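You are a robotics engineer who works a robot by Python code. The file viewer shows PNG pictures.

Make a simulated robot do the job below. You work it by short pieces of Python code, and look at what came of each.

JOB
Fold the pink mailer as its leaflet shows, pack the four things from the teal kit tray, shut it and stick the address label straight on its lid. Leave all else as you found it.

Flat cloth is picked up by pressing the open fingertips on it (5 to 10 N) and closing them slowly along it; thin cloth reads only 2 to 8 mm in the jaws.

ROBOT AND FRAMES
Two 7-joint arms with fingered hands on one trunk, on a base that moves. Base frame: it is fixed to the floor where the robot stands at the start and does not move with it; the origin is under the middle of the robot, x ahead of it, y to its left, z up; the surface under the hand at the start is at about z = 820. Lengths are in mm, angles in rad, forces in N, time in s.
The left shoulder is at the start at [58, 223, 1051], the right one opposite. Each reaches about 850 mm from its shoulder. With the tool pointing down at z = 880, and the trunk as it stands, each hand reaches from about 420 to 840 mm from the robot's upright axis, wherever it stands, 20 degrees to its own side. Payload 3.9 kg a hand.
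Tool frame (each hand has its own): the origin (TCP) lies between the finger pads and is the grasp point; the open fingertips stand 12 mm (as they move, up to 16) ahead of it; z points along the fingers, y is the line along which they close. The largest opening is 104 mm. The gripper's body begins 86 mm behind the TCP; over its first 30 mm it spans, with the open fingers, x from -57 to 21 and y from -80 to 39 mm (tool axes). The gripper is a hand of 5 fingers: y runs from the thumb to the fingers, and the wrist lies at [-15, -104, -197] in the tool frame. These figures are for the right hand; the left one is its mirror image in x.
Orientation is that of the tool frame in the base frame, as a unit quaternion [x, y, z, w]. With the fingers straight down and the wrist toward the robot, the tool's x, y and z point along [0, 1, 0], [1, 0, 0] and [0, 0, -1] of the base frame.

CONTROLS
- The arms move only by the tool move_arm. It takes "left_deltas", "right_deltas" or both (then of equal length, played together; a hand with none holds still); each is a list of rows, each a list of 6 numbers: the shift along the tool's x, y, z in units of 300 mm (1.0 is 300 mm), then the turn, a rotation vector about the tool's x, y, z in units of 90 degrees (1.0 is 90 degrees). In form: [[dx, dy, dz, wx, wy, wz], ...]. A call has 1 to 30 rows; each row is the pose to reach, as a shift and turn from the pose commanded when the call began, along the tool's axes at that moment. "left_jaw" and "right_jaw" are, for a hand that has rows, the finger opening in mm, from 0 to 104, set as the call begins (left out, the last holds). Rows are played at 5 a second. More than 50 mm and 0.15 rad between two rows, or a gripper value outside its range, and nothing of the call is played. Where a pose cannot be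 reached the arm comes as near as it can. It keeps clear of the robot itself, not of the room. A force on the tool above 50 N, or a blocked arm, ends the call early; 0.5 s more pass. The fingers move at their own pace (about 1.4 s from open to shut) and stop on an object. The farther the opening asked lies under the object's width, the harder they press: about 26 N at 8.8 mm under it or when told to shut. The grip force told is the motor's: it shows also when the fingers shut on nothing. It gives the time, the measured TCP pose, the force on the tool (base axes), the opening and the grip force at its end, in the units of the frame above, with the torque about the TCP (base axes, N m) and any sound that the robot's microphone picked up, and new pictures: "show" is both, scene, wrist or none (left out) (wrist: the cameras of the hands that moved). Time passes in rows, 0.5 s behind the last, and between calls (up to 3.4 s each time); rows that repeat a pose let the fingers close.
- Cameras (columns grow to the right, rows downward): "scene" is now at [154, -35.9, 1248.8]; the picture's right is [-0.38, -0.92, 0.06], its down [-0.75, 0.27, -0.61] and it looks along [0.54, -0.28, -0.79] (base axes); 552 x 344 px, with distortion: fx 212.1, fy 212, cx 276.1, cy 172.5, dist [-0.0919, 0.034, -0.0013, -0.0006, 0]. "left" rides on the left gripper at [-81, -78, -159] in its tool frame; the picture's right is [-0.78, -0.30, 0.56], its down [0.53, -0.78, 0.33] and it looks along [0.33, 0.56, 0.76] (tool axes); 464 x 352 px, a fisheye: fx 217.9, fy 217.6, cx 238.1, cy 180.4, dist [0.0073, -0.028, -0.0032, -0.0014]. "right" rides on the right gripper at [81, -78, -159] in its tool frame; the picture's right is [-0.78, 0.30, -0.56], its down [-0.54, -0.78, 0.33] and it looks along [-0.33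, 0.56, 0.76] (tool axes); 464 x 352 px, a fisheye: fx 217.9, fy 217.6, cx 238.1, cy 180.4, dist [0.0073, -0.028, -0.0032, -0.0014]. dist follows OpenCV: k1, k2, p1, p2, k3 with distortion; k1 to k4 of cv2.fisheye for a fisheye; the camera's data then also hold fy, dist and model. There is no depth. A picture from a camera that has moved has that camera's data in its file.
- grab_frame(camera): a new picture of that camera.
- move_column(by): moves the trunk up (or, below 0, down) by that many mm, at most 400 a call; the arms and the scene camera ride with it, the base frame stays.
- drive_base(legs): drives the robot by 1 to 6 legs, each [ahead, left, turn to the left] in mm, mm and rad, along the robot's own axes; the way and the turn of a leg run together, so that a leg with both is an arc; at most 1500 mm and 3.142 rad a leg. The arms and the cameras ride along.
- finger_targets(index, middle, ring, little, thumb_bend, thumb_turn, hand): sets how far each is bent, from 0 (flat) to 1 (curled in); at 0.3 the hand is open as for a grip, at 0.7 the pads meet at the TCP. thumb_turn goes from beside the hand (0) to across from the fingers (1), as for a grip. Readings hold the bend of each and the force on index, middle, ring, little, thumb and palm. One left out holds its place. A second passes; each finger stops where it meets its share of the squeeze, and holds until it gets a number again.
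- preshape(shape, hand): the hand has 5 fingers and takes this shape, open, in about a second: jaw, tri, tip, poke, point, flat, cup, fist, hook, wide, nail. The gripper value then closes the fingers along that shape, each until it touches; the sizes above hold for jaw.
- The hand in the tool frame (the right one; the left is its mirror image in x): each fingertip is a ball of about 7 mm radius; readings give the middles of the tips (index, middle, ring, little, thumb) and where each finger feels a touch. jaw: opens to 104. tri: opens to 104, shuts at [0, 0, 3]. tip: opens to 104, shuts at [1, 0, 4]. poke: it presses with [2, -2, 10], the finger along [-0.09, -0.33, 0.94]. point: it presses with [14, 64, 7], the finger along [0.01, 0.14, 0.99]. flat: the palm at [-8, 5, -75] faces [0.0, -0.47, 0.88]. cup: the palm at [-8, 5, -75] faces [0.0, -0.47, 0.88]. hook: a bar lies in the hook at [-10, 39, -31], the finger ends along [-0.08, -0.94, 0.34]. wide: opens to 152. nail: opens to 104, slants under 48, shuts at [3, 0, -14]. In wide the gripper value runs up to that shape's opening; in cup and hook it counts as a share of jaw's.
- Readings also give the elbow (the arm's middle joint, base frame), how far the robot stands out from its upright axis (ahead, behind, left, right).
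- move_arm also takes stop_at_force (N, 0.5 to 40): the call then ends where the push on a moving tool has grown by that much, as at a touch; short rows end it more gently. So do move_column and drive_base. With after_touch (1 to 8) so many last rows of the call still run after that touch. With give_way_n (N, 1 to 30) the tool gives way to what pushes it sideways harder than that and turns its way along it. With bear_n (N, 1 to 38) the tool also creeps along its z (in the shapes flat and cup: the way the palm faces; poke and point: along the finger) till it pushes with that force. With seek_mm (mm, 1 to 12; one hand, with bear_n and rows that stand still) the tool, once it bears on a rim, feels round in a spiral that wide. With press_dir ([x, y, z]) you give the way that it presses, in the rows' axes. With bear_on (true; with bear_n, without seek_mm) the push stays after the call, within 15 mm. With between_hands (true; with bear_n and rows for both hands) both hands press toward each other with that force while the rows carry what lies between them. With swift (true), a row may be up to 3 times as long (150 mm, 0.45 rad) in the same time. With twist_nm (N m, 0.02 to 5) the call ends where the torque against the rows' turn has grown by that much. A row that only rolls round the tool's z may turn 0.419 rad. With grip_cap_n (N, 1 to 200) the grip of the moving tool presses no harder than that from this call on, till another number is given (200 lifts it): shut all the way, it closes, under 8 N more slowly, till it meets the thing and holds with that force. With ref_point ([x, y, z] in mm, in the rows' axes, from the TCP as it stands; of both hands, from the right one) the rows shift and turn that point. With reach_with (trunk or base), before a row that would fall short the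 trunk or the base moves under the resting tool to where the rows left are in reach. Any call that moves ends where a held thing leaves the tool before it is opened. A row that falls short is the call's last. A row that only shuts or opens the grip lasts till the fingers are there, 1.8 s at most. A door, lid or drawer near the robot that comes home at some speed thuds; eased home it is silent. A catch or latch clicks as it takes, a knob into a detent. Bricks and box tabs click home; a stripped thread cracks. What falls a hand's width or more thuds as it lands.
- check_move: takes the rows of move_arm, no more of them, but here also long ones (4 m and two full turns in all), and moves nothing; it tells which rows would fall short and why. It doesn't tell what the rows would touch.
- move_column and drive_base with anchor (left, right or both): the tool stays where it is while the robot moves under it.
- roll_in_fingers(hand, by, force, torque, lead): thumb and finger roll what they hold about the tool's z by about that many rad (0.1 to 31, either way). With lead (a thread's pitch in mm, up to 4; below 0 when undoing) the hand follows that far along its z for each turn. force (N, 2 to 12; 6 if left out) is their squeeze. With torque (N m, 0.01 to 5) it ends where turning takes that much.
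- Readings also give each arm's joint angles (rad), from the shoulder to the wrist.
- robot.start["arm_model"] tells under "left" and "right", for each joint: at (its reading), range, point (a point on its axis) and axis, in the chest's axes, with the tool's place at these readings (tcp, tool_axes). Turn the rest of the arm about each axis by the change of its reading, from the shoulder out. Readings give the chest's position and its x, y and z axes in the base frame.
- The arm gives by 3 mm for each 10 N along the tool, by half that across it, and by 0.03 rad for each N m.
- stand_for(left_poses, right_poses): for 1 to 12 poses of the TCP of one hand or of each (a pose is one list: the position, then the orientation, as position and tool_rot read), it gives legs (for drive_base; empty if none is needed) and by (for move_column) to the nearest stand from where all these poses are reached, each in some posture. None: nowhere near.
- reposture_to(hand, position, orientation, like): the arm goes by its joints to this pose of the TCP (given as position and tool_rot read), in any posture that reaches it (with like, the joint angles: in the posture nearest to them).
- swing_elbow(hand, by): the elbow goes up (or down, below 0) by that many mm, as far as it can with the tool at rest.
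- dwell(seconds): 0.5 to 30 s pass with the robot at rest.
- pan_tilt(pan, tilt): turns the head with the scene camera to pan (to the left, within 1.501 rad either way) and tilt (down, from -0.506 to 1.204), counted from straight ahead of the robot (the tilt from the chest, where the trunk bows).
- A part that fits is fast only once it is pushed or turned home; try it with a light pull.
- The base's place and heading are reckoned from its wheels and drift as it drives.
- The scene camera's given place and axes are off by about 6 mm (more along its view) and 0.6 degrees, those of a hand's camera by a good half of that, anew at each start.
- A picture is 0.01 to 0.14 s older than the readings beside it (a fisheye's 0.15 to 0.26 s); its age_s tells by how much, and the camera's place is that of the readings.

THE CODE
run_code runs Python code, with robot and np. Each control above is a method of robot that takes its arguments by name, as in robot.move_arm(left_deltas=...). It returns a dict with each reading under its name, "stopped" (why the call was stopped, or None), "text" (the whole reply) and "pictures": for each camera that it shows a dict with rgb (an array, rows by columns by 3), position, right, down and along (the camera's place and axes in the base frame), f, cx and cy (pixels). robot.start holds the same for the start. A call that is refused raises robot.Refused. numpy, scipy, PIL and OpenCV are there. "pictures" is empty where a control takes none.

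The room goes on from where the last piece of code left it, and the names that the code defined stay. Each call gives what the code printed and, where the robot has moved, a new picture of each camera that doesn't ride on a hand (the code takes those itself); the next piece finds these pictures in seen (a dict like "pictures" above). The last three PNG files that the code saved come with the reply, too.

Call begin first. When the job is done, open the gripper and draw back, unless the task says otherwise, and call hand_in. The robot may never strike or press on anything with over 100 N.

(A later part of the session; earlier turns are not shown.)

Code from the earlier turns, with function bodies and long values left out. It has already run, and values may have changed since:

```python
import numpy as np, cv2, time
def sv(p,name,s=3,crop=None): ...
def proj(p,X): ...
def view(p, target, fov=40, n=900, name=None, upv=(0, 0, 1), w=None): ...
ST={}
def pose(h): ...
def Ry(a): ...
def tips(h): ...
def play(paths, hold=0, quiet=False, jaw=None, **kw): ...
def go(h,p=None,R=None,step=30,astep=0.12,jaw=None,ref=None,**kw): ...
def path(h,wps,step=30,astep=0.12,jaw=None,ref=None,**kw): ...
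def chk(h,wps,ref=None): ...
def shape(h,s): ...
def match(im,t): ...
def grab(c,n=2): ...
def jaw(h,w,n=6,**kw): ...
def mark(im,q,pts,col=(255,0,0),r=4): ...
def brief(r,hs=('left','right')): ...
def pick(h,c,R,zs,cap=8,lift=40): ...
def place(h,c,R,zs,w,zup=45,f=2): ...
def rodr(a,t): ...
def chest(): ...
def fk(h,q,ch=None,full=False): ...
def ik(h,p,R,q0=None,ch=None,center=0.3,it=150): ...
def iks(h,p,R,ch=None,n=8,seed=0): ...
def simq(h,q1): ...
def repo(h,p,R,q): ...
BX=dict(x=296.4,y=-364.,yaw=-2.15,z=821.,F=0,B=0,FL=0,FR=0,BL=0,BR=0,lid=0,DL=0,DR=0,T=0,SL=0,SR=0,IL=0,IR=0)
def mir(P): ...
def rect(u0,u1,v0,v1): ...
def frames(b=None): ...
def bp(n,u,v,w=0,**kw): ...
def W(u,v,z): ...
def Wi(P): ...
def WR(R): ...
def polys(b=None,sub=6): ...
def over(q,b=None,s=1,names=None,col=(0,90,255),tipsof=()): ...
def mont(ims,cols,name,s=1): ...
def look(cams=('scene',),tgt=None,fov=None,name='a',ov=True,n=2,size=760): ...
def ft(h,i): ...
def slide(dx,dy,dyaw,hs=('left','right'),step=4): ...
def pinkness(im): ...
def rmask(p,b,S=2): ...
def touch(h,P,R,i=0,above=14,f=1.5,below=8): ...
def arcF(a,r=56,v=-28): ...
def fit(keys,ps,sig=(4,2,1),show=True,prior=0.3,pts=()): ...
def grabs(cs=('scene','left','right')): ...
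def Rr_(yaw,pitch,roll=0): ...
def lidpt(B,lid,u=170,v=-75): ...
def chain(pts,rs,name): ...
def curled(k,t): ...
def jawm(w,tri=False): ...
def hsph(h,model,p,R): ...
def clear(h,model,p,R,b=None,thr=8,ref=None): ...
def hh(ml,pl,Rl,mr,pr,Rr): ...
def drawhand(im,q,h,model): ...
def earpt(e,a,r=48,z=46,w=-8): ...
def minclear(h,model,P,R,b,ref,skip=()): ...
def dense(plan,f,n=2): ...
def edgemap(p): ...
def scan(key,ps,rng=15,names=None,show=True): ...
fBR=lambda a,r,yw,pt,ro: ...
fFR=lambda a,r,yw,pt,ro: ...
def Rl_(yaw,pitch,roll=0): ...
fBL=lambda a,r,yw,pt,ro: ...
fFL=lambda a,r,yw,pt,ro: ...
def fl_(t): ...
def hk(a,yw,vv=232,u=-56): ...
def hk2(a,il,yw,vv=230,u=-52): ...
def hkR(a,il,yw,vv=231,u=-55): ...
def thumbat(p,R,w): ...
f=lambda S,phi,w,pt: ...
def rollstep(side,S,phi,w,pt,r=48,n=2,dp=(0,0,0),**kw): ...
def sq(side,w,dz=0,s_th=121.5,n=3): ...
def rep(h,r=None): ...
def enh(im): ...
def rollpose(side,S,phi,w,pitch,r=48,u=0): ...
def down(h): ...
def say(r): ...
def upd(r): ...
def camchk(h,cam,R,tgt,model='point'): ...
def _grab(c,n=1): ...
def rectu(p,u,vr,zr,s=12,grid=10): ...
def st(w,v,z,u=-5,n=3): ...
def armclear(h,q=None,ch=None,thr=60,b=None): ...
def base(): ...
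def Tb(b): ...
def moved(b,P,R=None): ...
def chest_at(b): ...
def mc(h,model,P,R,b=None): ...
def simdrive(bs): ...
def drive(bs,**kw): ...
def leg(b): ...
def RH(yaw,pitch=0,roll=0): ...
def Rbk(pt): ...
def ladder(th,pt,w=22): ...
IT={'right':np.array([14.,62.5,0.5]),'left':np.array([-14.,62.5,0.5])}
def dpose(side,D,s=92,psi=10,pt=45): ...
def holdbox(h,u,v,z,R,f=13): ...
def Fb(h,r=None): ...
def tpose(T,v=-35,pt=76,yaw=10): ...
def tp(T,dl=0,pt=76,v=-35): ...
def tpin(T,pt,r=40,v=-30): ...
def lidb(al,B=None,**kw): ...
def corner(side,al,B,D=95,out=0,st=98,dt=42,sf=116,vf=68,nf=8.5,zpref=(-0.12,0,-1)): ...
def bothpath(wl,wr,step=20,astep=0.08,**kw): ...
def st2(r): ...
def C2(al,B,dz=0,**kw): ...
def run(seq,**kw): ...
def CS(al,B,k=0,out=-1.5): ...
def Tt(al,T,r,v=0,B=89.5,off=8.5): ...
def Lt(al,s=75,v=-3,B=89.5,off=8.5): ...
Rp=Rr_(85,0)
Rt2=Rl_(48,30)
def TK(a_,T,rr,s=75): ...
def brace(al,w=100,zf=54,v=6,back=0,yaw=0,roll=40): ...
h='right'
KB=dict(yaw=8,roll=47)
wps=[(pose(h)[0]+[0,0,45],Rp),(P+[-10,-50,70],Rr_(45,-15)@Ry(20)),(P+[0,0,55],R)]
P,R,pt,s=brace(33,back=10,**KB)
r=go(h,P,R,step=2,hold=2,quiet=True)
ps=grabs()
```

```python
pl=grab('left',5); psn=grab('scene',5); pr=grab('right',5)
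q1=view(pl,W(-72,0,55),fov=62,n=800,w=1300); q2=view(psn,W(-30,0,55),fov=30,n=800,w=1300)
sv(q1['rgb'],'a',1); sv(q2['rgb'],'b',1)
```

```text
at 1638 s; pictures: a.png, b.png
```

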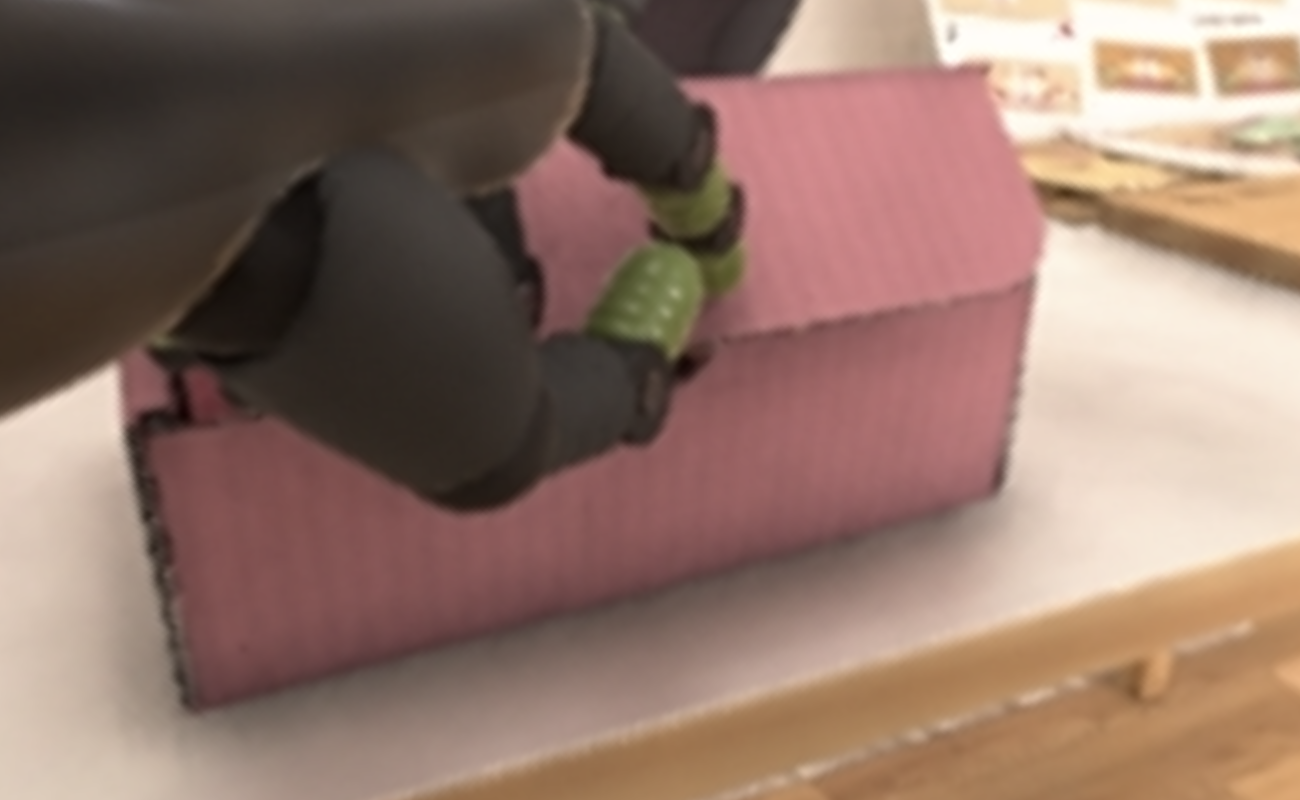

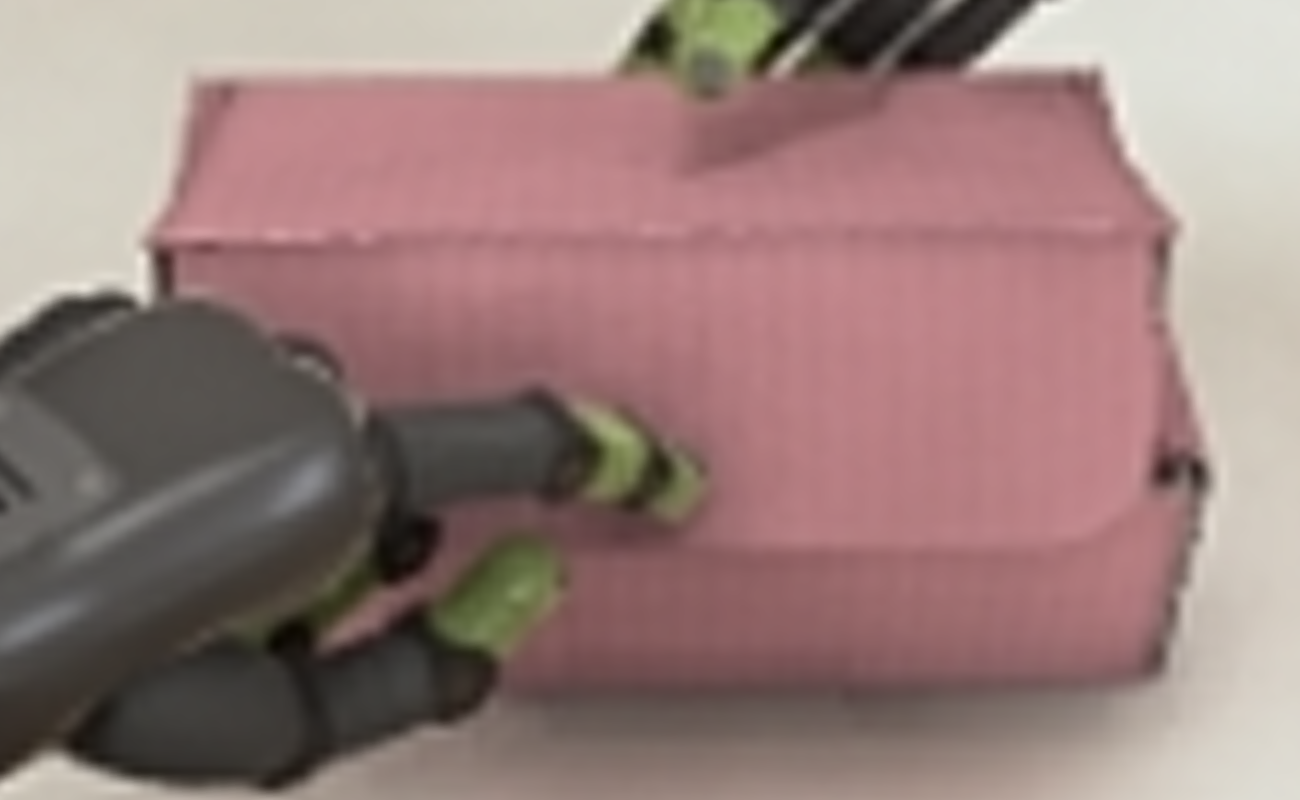

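```python
from scipy.optimize import least_squares
def ptfit(keys,obs,show=True):
    x0=np.array([BX[k] for k in keys],float)
    def res(x):
        b={**BX,**dict(zip(keys,x))}; T=frames(b); o=[]
        for q,uv,n,pt in obs:
            X=T[n][1]+T[n][0]@np.array(pt,float); d=np.linalg.norm(X-q['position'])
            e=(proj(q,X)[0]-np.array([0 if c is None else c for c in uv]))*d/q['f']*(0.5 if d>500 else 1)
            o+=[0 if uv[i] is None else e[i] for i in (0,1)]
        return np.r_[o,(x-x0)*0.03]
    s=least_squares(res,x0); BX.update({k:float(round(v,2)) for k,v in zip(keys,s.x)})
    if show: print({k:BX[k] for k in keys},'alpha',round(180-BX['B']-BX['lid'],1),np.round(s.fun[:2*len(obs)],1))
obs=[(q1,(200,712),'F',(-71.5,110.5,-1.5)),(q1,(993,495),'F',(-71.5,-110.5,-1.5)),(q1,(152,432),'F',(-138,110.5,-1.5)),(q1,(991,67),'lid',(279,-104.5,-1.5)),(q1,(1000,290),'T',(341,-77,-1.5)),
(q2,(1150,676),'F',(-71.5,-110.5,-1.5)),(q2,(1192,487),'F',(-138,-110.5,-1.5)),(q2,(1182,226),'lid',(279,-104.5,-1.5)),(q2,(142,243),'lid',(279,104.5,-1.5)),(q2,(1101,68),'B',(139.5,-110.5,-1.5)),(q2,(192,76),'B',(139.5,110.5,-1.5)),(q2,(None,549),'T',(341,-40,-1.5))]
ptfit(['x','y','yaw','B','lid','T'],obs)
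print(np.round(Wi(tips('right')),1),np.round(Wi(tips('left')[0]),1),np.round(Wi(bp('T',341,0)),1),np.round(Wi(bp('F',-138,30)),1))
```

```text
{'x': 275.12, 'y': -250.04, 'yaw': 2.22, 'B': 89.78, 'lid': 67.95, 'T': 70.07} alpha 22.3 [ 0.9 -0.3 -0.5  0.3 -1.   0.7 -0.6 -0.4  0.6  0.8 -0.4  0.8 -0.  -0.4  1.4 -0.1 -0.7 -0.1 -2.2 -0.4  2.6  0.2  0.  -0. ]
[[ 87.8   7.3  55.8]
 [ 81.9  -5.8  45.4]
 [ 79.8 -19.3  36.6]
 [ 81.  -44.6  38.7]
 [ -0.2  -9.  125.6]] [-96.5   1.3  92.9] [-99.   -0.   76.4] [-72.7  30.   68. ]
at 1638 s; pictures: none, as the robot has not moved
```

```python
def L(al,T,rr,v=-18,**kw):
    return go('left',Tt(al,T,rr,v),Rt2,ref=IT['left'],step=3,hold=2,quiet=True,**kw)
r=path('left',[(Tt(27,68,46,-8),Rt2),(Tt(32,68,48,-18),Rt2)],ref=IT['left'],step=4,hold=2,quiet=True); st2(r)
def seeT():
    global q1,q2
    pl=grab('left',3); psn=grab('scene',3)
    q1=view(pl,W(-72,0,75),fov=66,n=700,w=1000); q2=view(psn,W(-30,0,70),fov=30,n=700,w=1000)
    mont([q1['rgb'],q2['rgb'],over(q1,names=['T','F','lid']),over(q2,names=['T','F','lid'])],2,'a',0.8)
BX.update(lidb(32,89.5,T=68)); seeT()
```

```text
left [ 0.09 -0.02  0.43] 96.1 [0.1, 0.0, 0.0, 0.0, 0.0, 0.0] idx [-93.8 -16.7 122.4] th [-122.    11.7  129.7]
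   right [0.57 0.17 0.04] 97.3 [0.0, 0.0, 0.2, 0.1, 0.1, 0.0] idx [87.3  7.1 55.2] th [ -0.5  -9.1 125.3]
at 1641 s; pictures: scene, a.png
```

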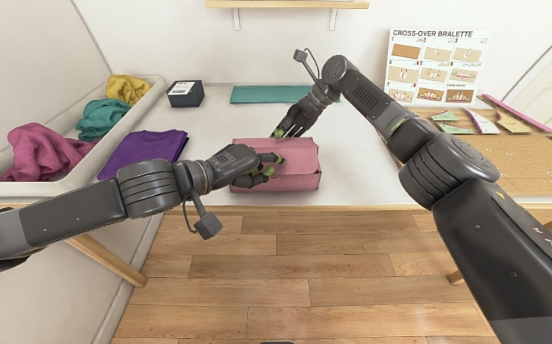

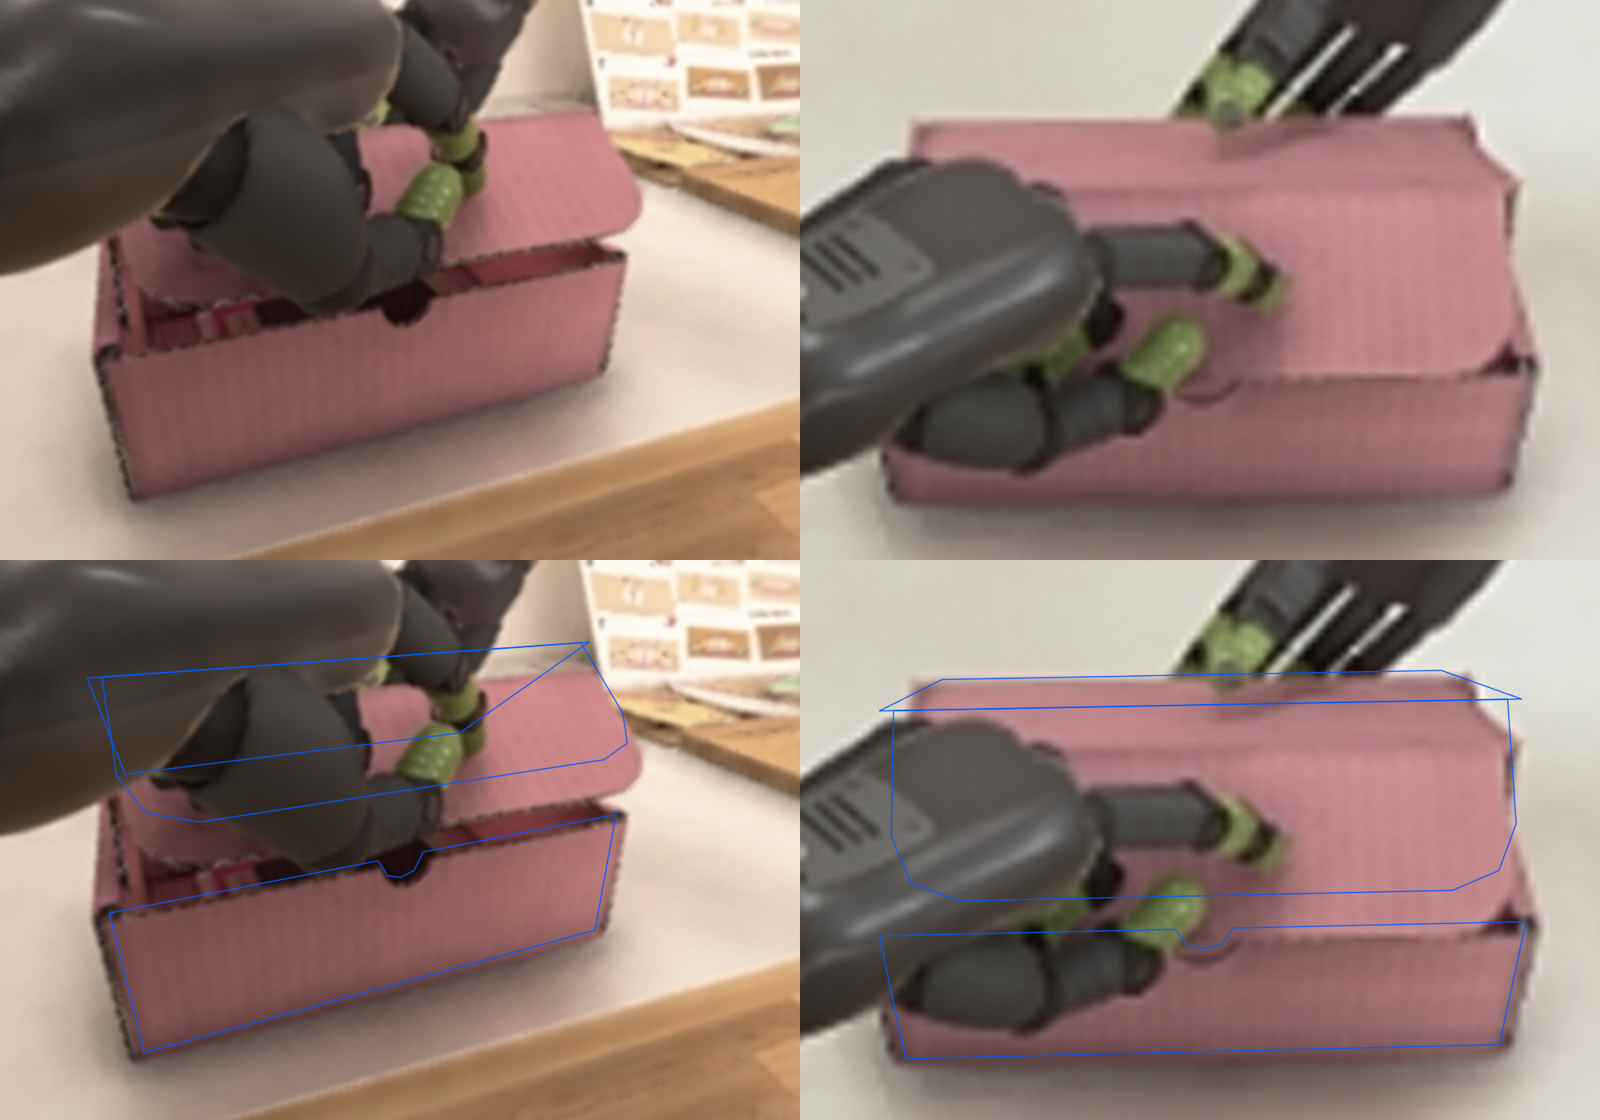

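```python
def S8(x,y,o=0): return ((x-o)/0.8,y/0.8)
BX.update(lidb(25,89.8,T=65))
obs=[(q1,S8(135,499),'F',(-71.5,110.5,-1.5)),(q1,S8(604,370),'F',(-71.5,-110.5,-1.5)),(q1,S8(110,362),'F',(-138,110.5,-1.5)),(q1,S8(622,258),'F',(-138,-110.5,-1.5)),(q1,S8(598,111),'lid',(279,-104.5,-1.5)),(q1,(None,233/.8),'T',(341,-77,-1.5)),(q1,(None,305/.8),'T',(341,77,-1.5)),
(q2,S8(898,500,800),'F',(-71.5,110.5,-1.5)),(q2,S8(1507,487,800),'F',(-71.5,-110.5,-1.5)),(q2,S8(1532,374,800),'F',(-138,-110.5,-1.5)),(q2,S8(1522,183,800),'lid',(279,-104.5,-1.5)),(q2,S8(1469,117,800),'B',(139.5,-110.5,-1.5)),(q2,S8(913,124,800),'B',(139.5,110.5,-1.5))]
ptfit(['x','y','yaw','F','lid','T'],obs); print(np.round(Wi(tips('right')),1))
al=180-BX['B']-BX['lid']
r=path('left',[(Tt(al,BX['T'],50,-18,off=14),Rt2),(Tt(al,BX['T']+3,50,-18),Rt2),(Tt(al+1.5,80,50,-18),Rt2),(Tt(al+4,92,50,-18),Rt2)],ref=IT['left'],step=2.5,hold=2,quiet=True); st2(r)
BX.update(lidb(al+4,89.8,T=92)); seeT()
```

```text
{'x': 272.8, 'y': -249.57, 'yaw': 2.1, 'F': 87.73, 'lid': 64.08, 'T': 60.28} alpha 26.1 [ 3.3  0.1 -3.   2.4 -1.3 -0.5  0.2  0.5  0.9 -0.3  0.  -0.2  0.   0.3  0.8  1.2 -1.5  1.1 -0.9 -0.2  0.7  0.1 -2.2 -1.1  2.  -0.7]
[[ 89.6   6.7  55.2]
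 [ 83.6  -6.5  44.9]
 [ 79.3 -21.9  37.1]
 [ 82.8 -45.2  38.2]
 [  1.9  -9.6 125.3]]
   left [-3.21 -0.45  0.69] 96.1 [3.2, 0.0, 0.1, 0.0, 0.0, 0.0] idx [-81.4 -18.1  99.4] th [-109.2   10.7  107. ]
   right [2.27 0.27 0.42] 97.4 [0.0, 0.1, 2.4, 0.1, 0.1, 0.1] idx [89.2  5.9 54.7] th [  1.4 -10.6 124.7]
at 1645 s; pictures: scene, a.png
```

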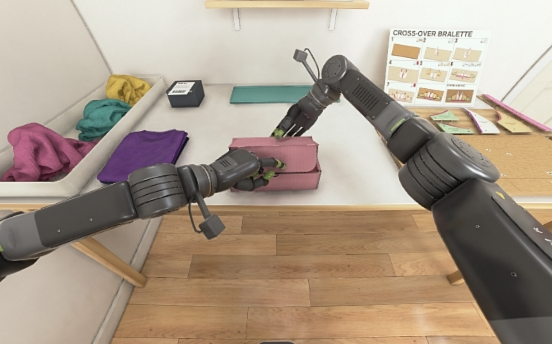

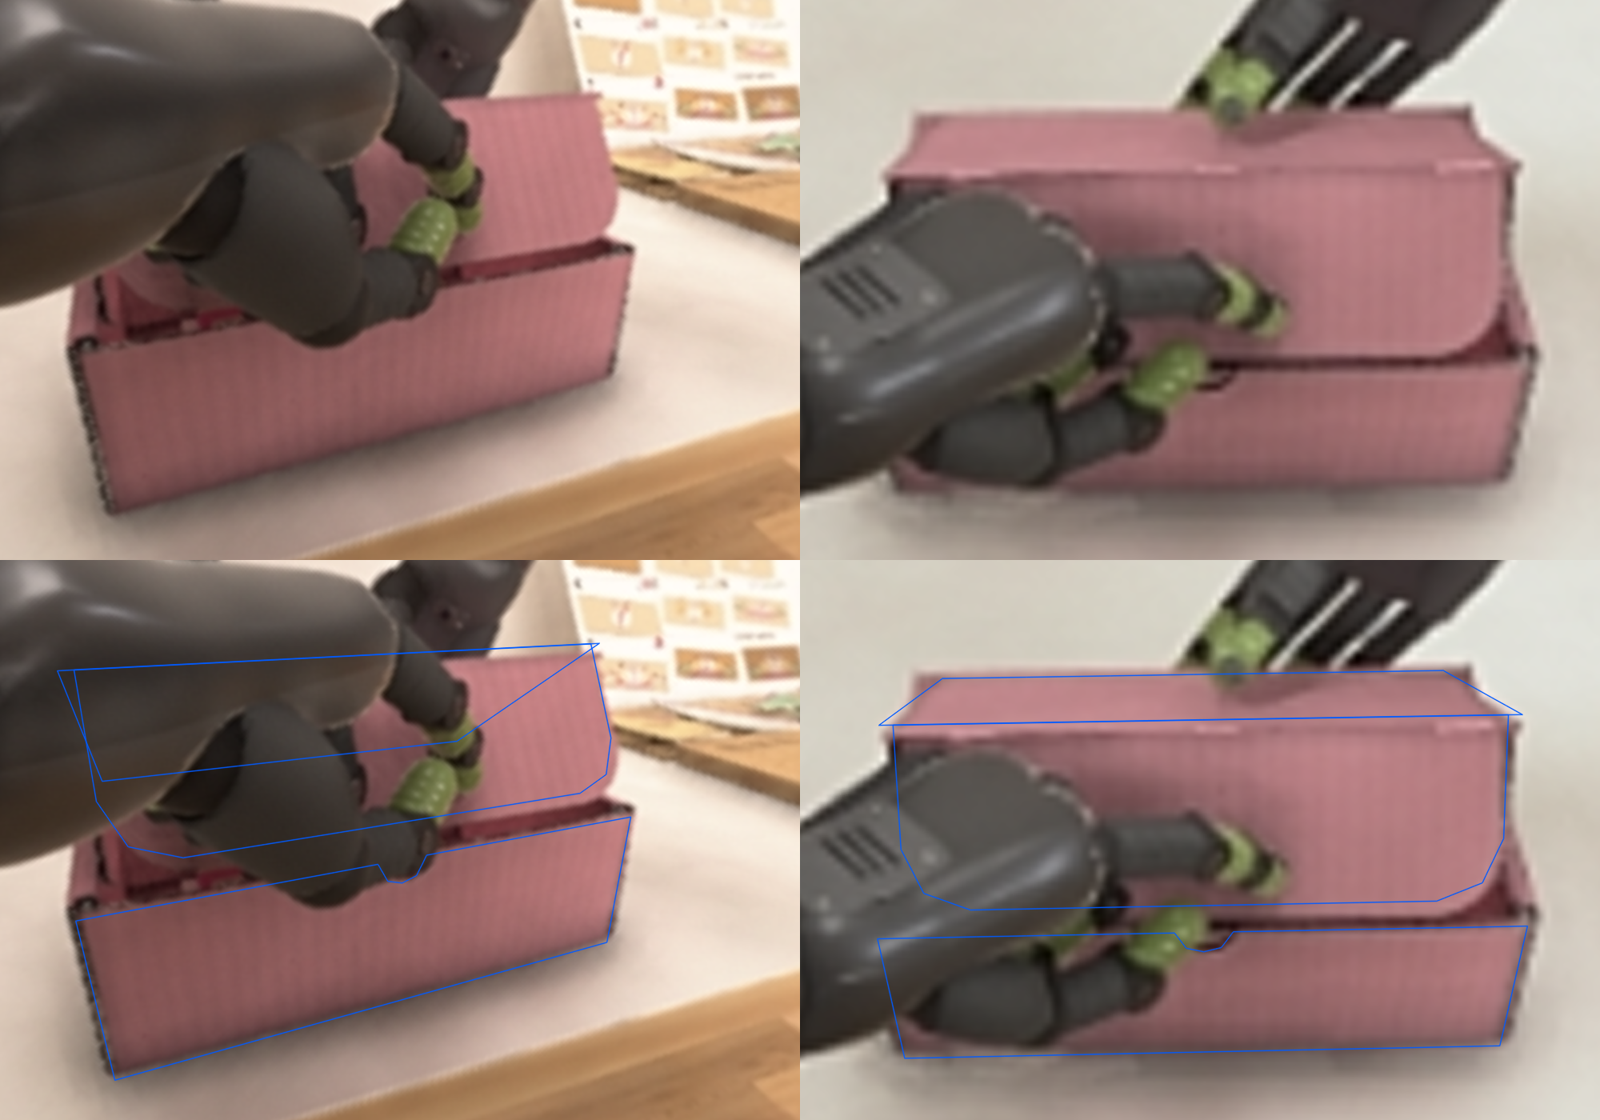

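```python
import inspect
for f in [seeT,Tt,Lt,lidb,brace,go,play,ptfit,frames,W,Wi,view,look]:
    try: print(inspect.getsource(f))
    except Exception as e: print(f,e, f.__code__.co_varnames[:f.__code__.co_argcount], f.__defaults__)
print(BX)
seeT()
```

```text
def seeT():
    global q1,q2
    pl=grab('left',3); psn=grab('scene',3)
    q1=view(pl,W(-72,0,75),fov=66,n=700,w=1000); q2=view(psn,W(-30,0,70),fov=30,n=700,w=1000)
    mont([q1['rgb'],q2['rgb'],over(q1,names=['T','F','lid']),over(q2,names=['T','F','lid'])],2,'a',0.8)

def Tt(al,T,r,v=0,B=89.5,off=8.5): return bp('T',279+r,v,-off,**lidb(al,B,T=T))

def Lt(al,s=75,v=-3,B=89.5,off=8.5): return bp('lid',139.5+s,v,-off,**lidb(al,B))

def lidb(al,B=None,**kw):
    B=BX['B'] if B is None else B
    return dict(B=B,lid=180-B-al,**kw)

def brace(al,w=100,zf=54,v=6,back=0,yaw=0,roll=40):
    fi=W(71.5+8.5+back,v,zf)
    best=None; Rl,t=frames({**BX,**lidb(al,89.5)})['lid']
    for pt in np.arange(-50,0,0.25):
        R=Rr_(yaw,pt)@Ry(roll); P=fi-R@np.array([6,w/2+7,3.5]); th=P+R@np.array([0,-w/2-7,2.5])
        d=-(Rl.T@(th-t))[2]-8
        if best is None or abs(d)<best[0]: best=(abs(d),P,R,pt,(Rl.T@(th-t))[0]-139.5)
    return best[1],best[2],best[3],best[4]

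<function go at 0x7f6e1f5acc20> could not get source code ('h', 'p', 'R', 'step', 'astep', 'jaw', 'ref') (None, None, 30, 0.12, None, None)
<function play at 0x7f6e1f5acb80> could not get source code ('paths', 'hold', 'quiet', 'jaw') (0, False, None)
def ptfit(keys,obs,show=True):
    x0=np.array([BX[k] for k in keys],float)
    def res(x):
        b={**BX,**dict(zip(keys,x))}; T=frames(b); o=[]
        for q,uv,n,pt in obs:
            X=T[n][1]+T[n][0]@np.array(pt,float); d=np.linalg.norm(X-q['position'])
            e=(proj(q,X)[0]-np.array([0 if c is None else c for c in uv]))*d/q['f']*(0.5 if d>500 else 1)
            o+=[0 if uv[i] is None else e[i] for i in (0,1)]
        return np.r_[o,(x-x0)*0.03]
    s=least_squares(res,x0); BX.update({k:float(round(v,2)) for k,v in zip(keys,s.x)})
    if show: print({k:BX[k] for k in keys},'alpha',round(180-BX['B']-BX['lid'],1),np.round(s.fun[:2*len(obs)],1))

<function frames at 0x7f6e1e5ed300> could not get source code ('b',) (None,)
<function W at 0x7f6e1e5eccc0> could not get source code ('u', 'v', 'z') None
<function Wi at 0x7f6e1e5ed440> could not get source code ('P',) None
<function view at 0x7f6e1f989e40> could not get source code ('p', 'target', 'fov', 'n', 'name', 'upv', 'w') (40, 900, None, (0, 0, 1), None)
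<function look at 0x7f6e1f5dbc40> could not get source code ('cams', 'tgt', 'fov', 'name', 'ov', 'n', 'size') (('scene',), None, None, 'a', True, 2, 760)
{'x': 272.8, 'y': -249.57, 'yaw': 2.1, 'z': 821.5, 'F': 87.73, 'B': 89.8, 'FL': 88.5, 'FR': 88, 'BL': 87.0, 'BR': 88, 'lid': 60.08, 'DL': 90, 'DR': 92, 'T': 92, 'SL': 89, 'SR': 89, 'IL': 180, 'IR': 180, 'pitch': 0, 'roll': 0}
at 1645 s; pictures: a.png
```

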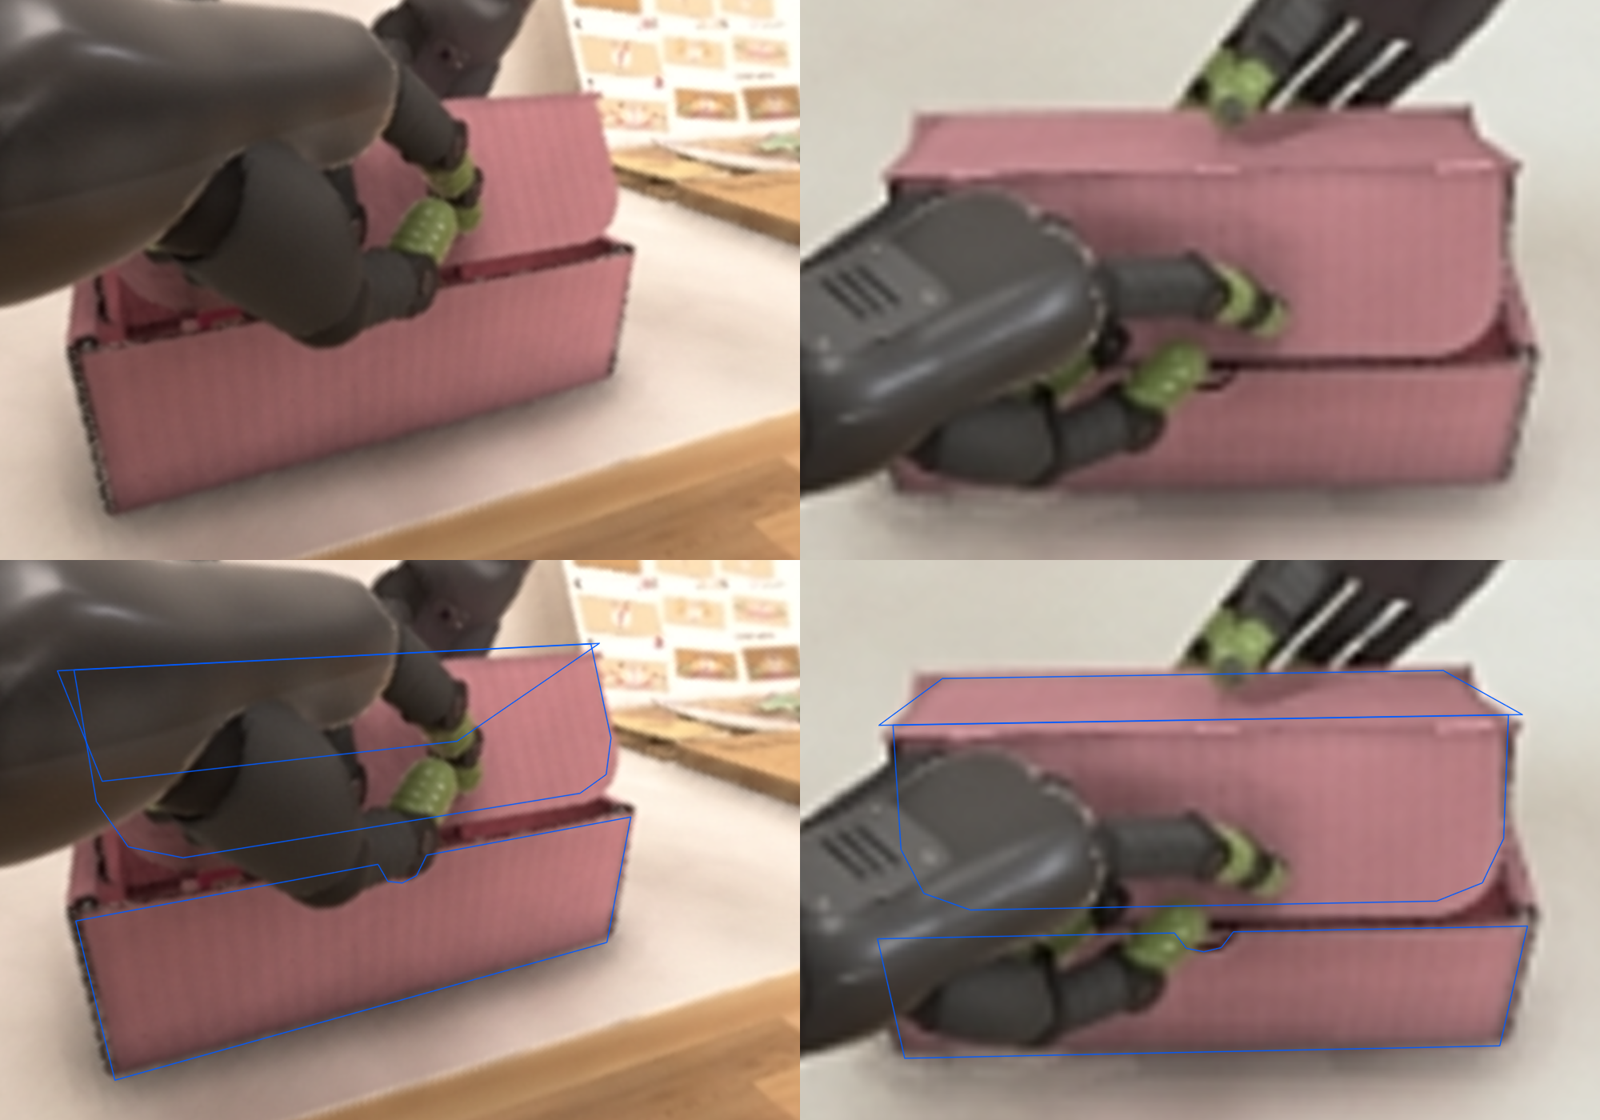

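```python
for h in ('left','right'):
    print(h, pose(h))
print(IT)
P,R=pose('left')
print(Wi(P+R@IT['left']))
print(np.round(Wi(tips('left')[0]),1), np.round([Wi(t) for t in tips('left')],1))
for a,T,r in [(28,90,50),(28,96,50),(28,100,50),(28,105,50),(28,108,50),(25,105,50),(24,105,48),(21,104,42)]:
    print(a,T,r,np.round(Wi(Tt(a,T,r,-18)),1), 'tip', np.round(Wi(bp('T',279+63,0,0,**lidb(a,89.5,T=T))),1))
print(ST.keys())
print(np.round([Wi(t) for t in tips('right')],1))
```

```text
left (array([ 166. , -221.5,  888.7]), array([[ 0.723,  0.598,  0.345],
       [ 0.691, -0.629, -0.357],
       [ 0.003,  0.497, -0.868]]))
right (array([ 319.6, -254.4,  908.8]), array([[ 0.361,  0.757, -0.545],
       [ 0.745,  0.117,  0.657],
       [ 0.561, -0.643, -0.521]]))
{'right': array([14. , 62.5,  0.5]), 'left': array([-14. ,  62.5,   0.5])}
[-80.088 -18.152  99.275]
[-81.4 -18.1  99.4] [[ -81.4  -18.1   99.4]
 [-121.9   64.6  115.4]
 [-113.6   77.8  118.7]
 [-105.7   87.7  121.7]
 [-109.2   10.7  107. ]]
28 90 50 [-82.1 -18.   94.8] tip [-80.7   0.   79.4]
28 96 50 [-77.7 -18.   91.8] tip [-74.7   0.   76.6]
28 100 50 [-74.6 -18.   90.1] tip [-70.5   0.   75.1]
28 105 50 [-70.6 -18.   88.2] tip [-65.2   0.   73.6]
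28 108 50 [-68.1 -18.   87.2] tip [-62.    0.   72.9]
25 105 50 [-71.4 -18.   80.7] tip [-65.3   0.   66.4]
24 105 48 [-71.3 -18.   80.2] tip [-65.2   0.   64. ]
21 104 42 [-71.7 -18.   78.8] tip [-65.8  -0.   57. ]
dict_keys(['stopped', 'text', 'clock', 'left_position', 'left_tool_rot', 'left_force', 'left_ft_torque', 'left_width', 'left_grip_force', 'left_shape', 'left_bend', 'left_finger forces', 'left_fingertips', 'left_joint angles', 'left_elbow', 'right_position', 'right_tool_rot', 'right_force', 'right_ft_torque', 'right_width', 'right_grip_force', 'right_shape', 'right_bend', 'right_finger forces', 'right_fingertips', 'right_joint angles', 'right_elbow', 'trunk travel left (down, up)', 'robot x, y, heading', 'stands out', 'chest position', 'chest axes', 'head pan, tilt', "left joints allow a turn about the tool's z of", 'left_mean force', 'right_mean force', "right joints allow a turn about the tool's z of", 'left_touch', 'stopped in row 12 (left hand)', 'right hand out of reach, approached as far as the arm can', 'stopped in row 6 (left hand)', 'right_touch', 'stopped in row 5 (right hand)', 'stopped in row 8 (left hand)', 'stopped in row 9 (right hand)', 'stopped in row 9 (left hand)', 'stopped in row 10 (right hand)', 'left_still pressing with', 'stopped in row 5 (left hand)', 'stopped in row 8 (right hand)', 'stopped in row 7 (left hand)', 'stopped in row 20 (left hand)', 'stopped in row 4 (right hand)', 'left hand out of reach, approached as far as the arm can', 'right_still pressing with', 'stopped in row 7 (right hand)', 'stopped in row 10 (left hand)', 'stopped in row 3 (right hand)', 'heard', 'stopped in row 16 (right hand)', 'stopped in row 13 (right hand)', 'stopped in row 12 (right hand)', 'stopped in row 11 (right hand)', 'stopped in row 6 (right hand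)'])
[[ 89.2   5.9  54.7]
 [ 83.3  -7.2  44.4]
 [ 81.3 -21.7  35.8]
 [ 82.4 -46.   37.5]
 [  1.4 -10.6 124.7]]
at 1645 s; pictures: none, as the robot has not moved
```

```python
r=go('left',W(-75,-18,96),Rt2,step=2,ref=IT['left'],hold=2)
print(Fb('left',r),Fb('right',r))
r=go('left',W(-70,-18,94),Rt2,step=2,ref=IT['left'],hold=2)
print(Fb('left',r),Fb('right',r), np.round(Wi(tips('left')[0]),1))
seeT()
```

```text
L p=[ 172.  -222.8  884.9] F=[-3.5 -0.5  1.8] w=96.1 ff=[3.6, 0.1, 0.0, 0.1, 0.0, 0.0] |   ['left_mean force: [-3.51, -0.23, 0.96]', 'left_touch: [[-10.1, 69.6, 5.1], -, -, -, -]', 'right_mean force: [3.82, 0.6, -0.53]', 'right_touch: [-, -, [-30.5, 53.8, 1.9], -, -]']
[-3.52 -0.1   0.96] [ 3.84  0.46 -0.53]
L p=[ 174.6 -221.6  882.6] F=[-3.3 -1.5  0.8] w=0.1 ff=[3.3, 0.0, 0.0, 0.0, 0.1, 0.0] |   ['left_mean force: [-2.98, -0.74, 1.36]', 'left_touch: [[-10.2, 70.0, 4.6], -, -, -, -]', 'right_mean force: [3.61, 0.07, -0.63]', 'right_touch: [-, -, [-29.7, 54.6, 3.3], -, -]']
[-3.01 -0.63  1.36] [ 3.61 -0.06 -0.63] [-70.5 -18.7  95.3]
at 1648 s; pictures: scene, a.png
```

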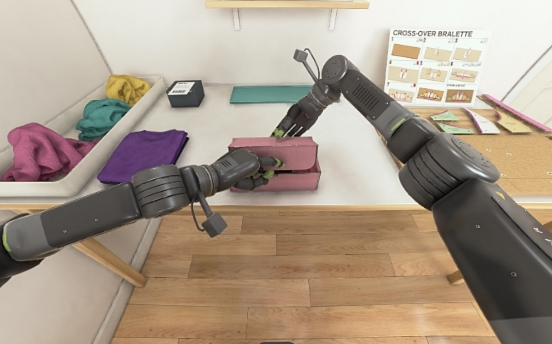

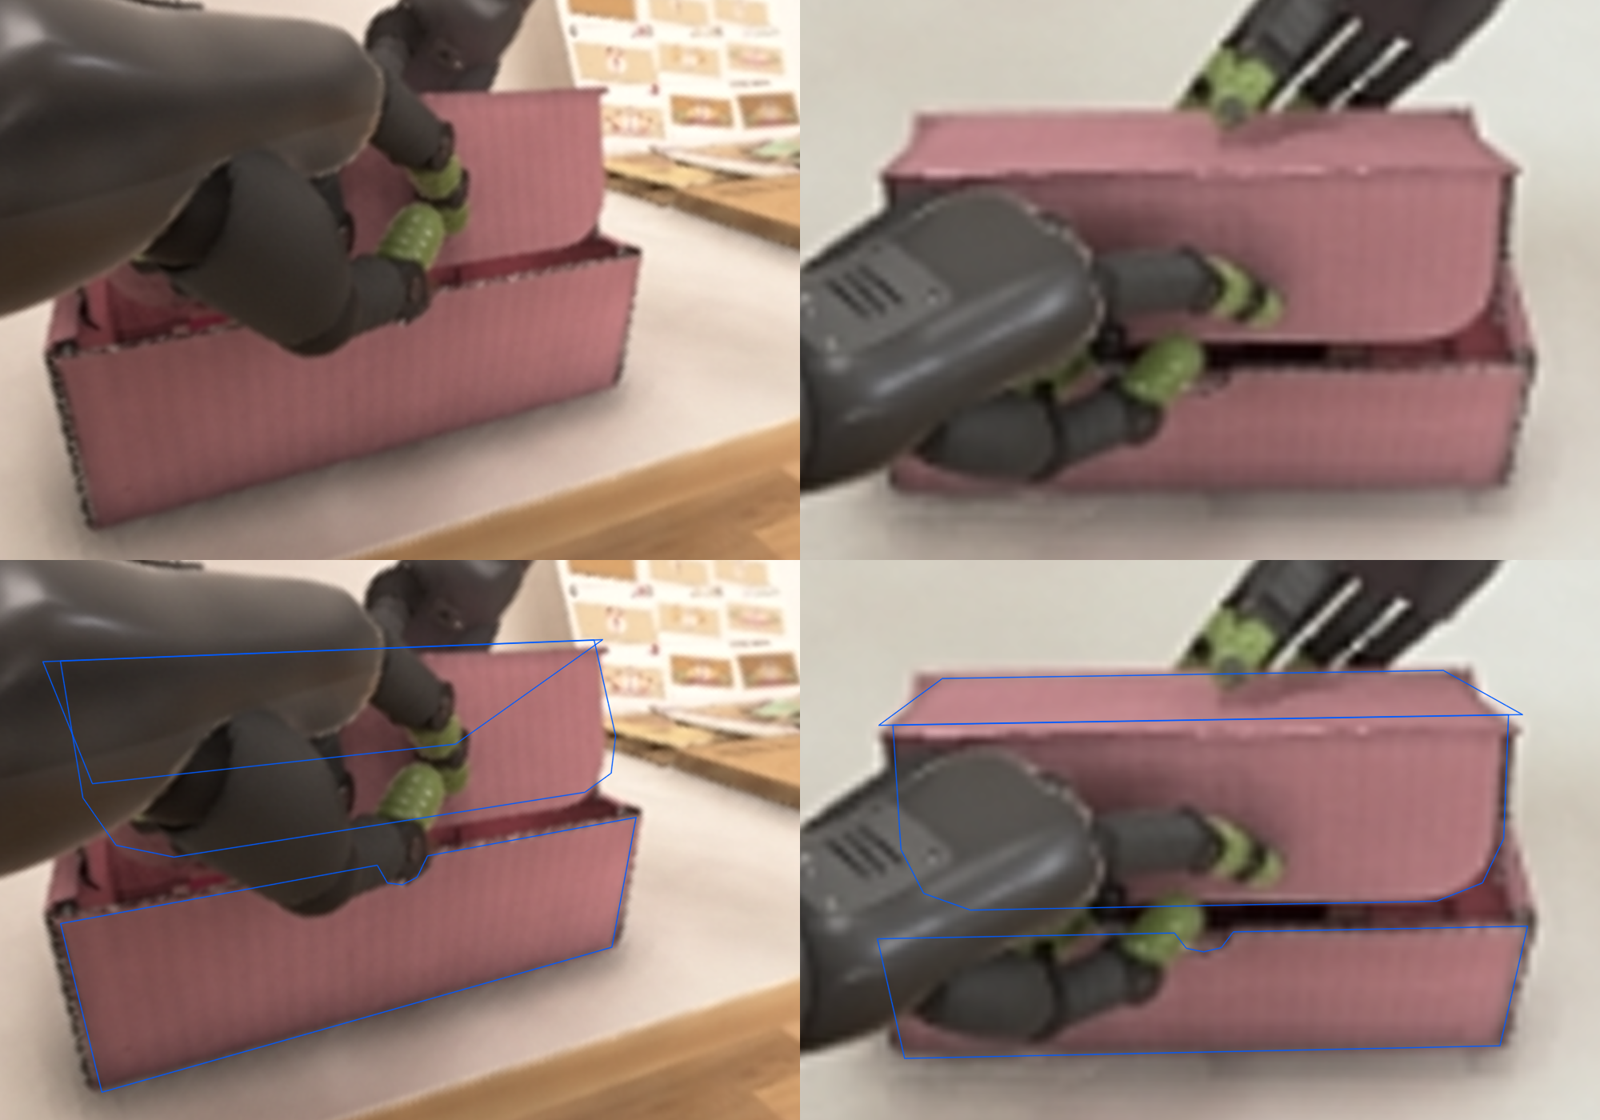

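```python
print(np.round(Wi(Tt(28,106,44,-18)),1))
r=go('left',W(-66.5,-18,93),Rt2,step=2,ref=IT['left'],hold=1)
print(Fb('left',r),Fb('right',r), np.round(Wi(tips('left')[0]),1))
for al in (33,31,29,27,25,23,21,19):
    P,R,pt,s=brace(al,back=10,**KB)
    th=P+R@np.array([0,-57,2.5]); print(al,np.round(Wi(P),1),pt,round(s,1),np.round(Wi(th),1))
seeT()
```

```text
[-68.5 -18.   93.7]
L p=[ 178.7 -220.1  884.2] F=[-3.1 -0.8  2.1] w=0.1 ff=[3.5, 0.1, 0.1, 0.0, 0.1, 0.0] |   ['left_touch: [[-11.1, 69.7, 4.3], -, -, -, -]', 'right_touch: [-, -, [-29.5, 54.3, 2.4], -, -]']
[-3.13 -0.69  2.1 ] [ 3.12  0.49 -0.4 ] [-67.4 -16.9  95.7]
33 [46.4 -6.8 89.1] -40.0 88.8 [  1.8 -11.3 124.4]
31 [45.5 -7.  87.9] -38.5 88.8 [  0.  -11.5 122.1]
29 [44.7 -7.1 86.7] -37.0 88.9 [ -1.7 -11.8 119.6]
27 [43.8 -7.2 85.5] -35.5 88.9 [ -3.4 -12.  117.2]
25 [42.9 -7.3 84. ] -33.75 89.0 [ -5.2 -12.3 114.3]
23 [42.1 -7.4 82.7] -32.25 89.1 [ -6.8 -12.5 111.7]
21 [41.4 -7.5 81.4] -30.75 89.2 [ -8.2 -12.7 109.1]
19 [40.6 -7.7 79.9] -29.0 89.4 [ -9.8 -12.9 106. ]
at 1650 s; pictures: scene, a.png
```

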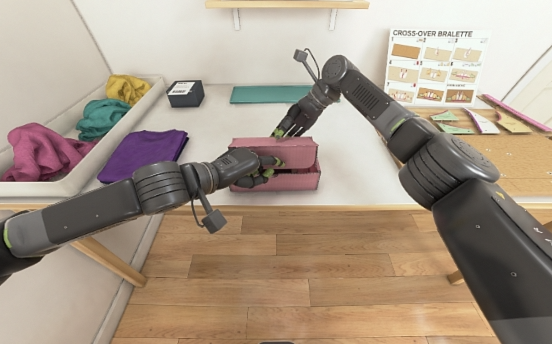

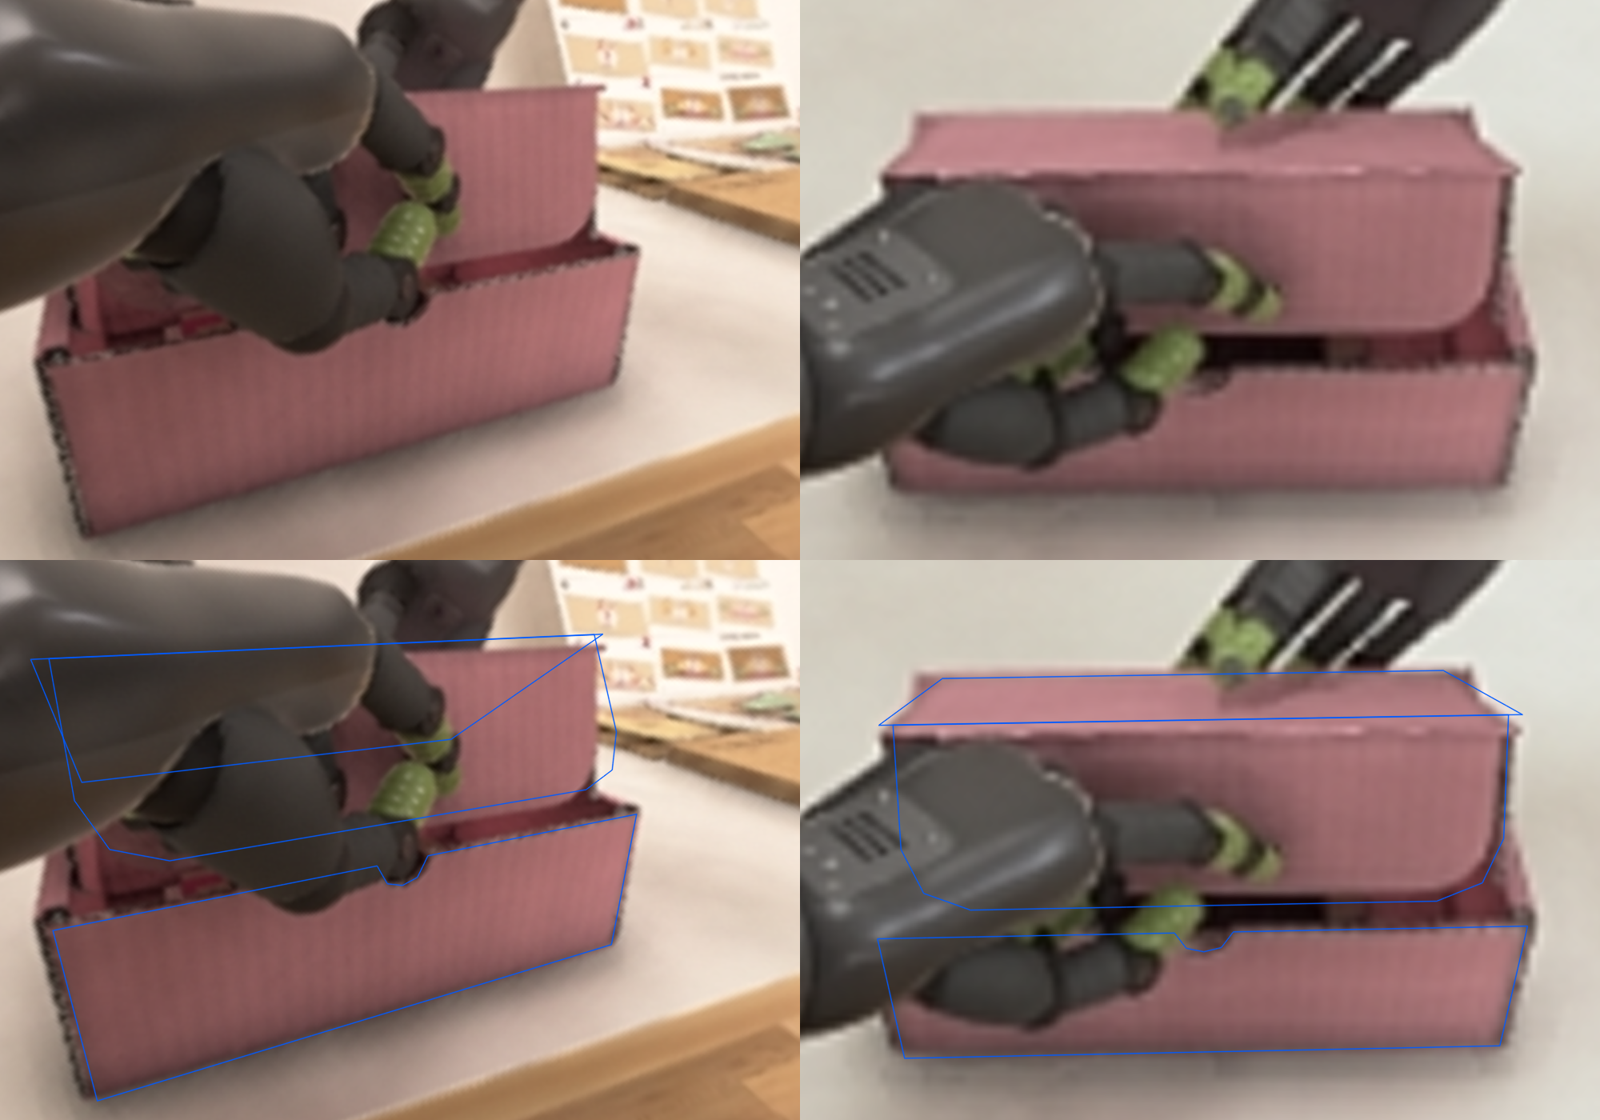

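```python
def LP(u,z,v=-18): 
    return (W(u,v,z)-Rt2@IT['left'],Rt2)
def RP(al,back=10):
    P,R,pt,s=brace(al,back=back,**KB); return (P,R)
seq=[(LP(-66.5,93),RP(31)),(LP(-66.5,93),RP(29)),(LP(-66.5,92),RP(27.5)),(LP(-66.8,90),RP(26.5)),(LP(-67,88),RP(25.5)),(LP(-67.3,86),RP(24.5)),(LP(-67.5,84),RP(23.5))]
r=play({'left':[s[0] for s in seq],'right':[s[1] for s in seq]},hold=2)
print(Fb('left',r),Fb('right',r), np.round(Wi(tips('left')[0]),1),np.round(Wi(tips('right')[4]),1))
seeT()
```

```text
L p=[ 178.8 -221.4  871.7] F=[-2.2  1.2  1.6] w=0.1 ff=[2.9, 0.0, 0.0, 0.1, 0.1, 0.1] | R p=[ 314.  -256.1  903.8] F=[ 2.3 -0.3  1.2] w=100.2 ff=[0.1, 0.1, 1.5, 0.0, 1.0, 0.1] |   ['left_mean force: [-2.55, 0.38, 0.84]', 'left_touch: [[-10.4, 69.4, 5.7], -, -, -, -]', 'right_mean force: [2.46, -0.34, 1.25]', 'right_touch: [-, -, [-29.3, 51.8, 3.6], -, [-4.4, -56.0, 7.4]]']
[-2.53  0.47  0.84] [ 2.45 -0.43  1.25] [-66.1 -18.3  81.7] [ -8.1 -13.7 113.9]
at 1652 s; pictures: scene, a.png
```

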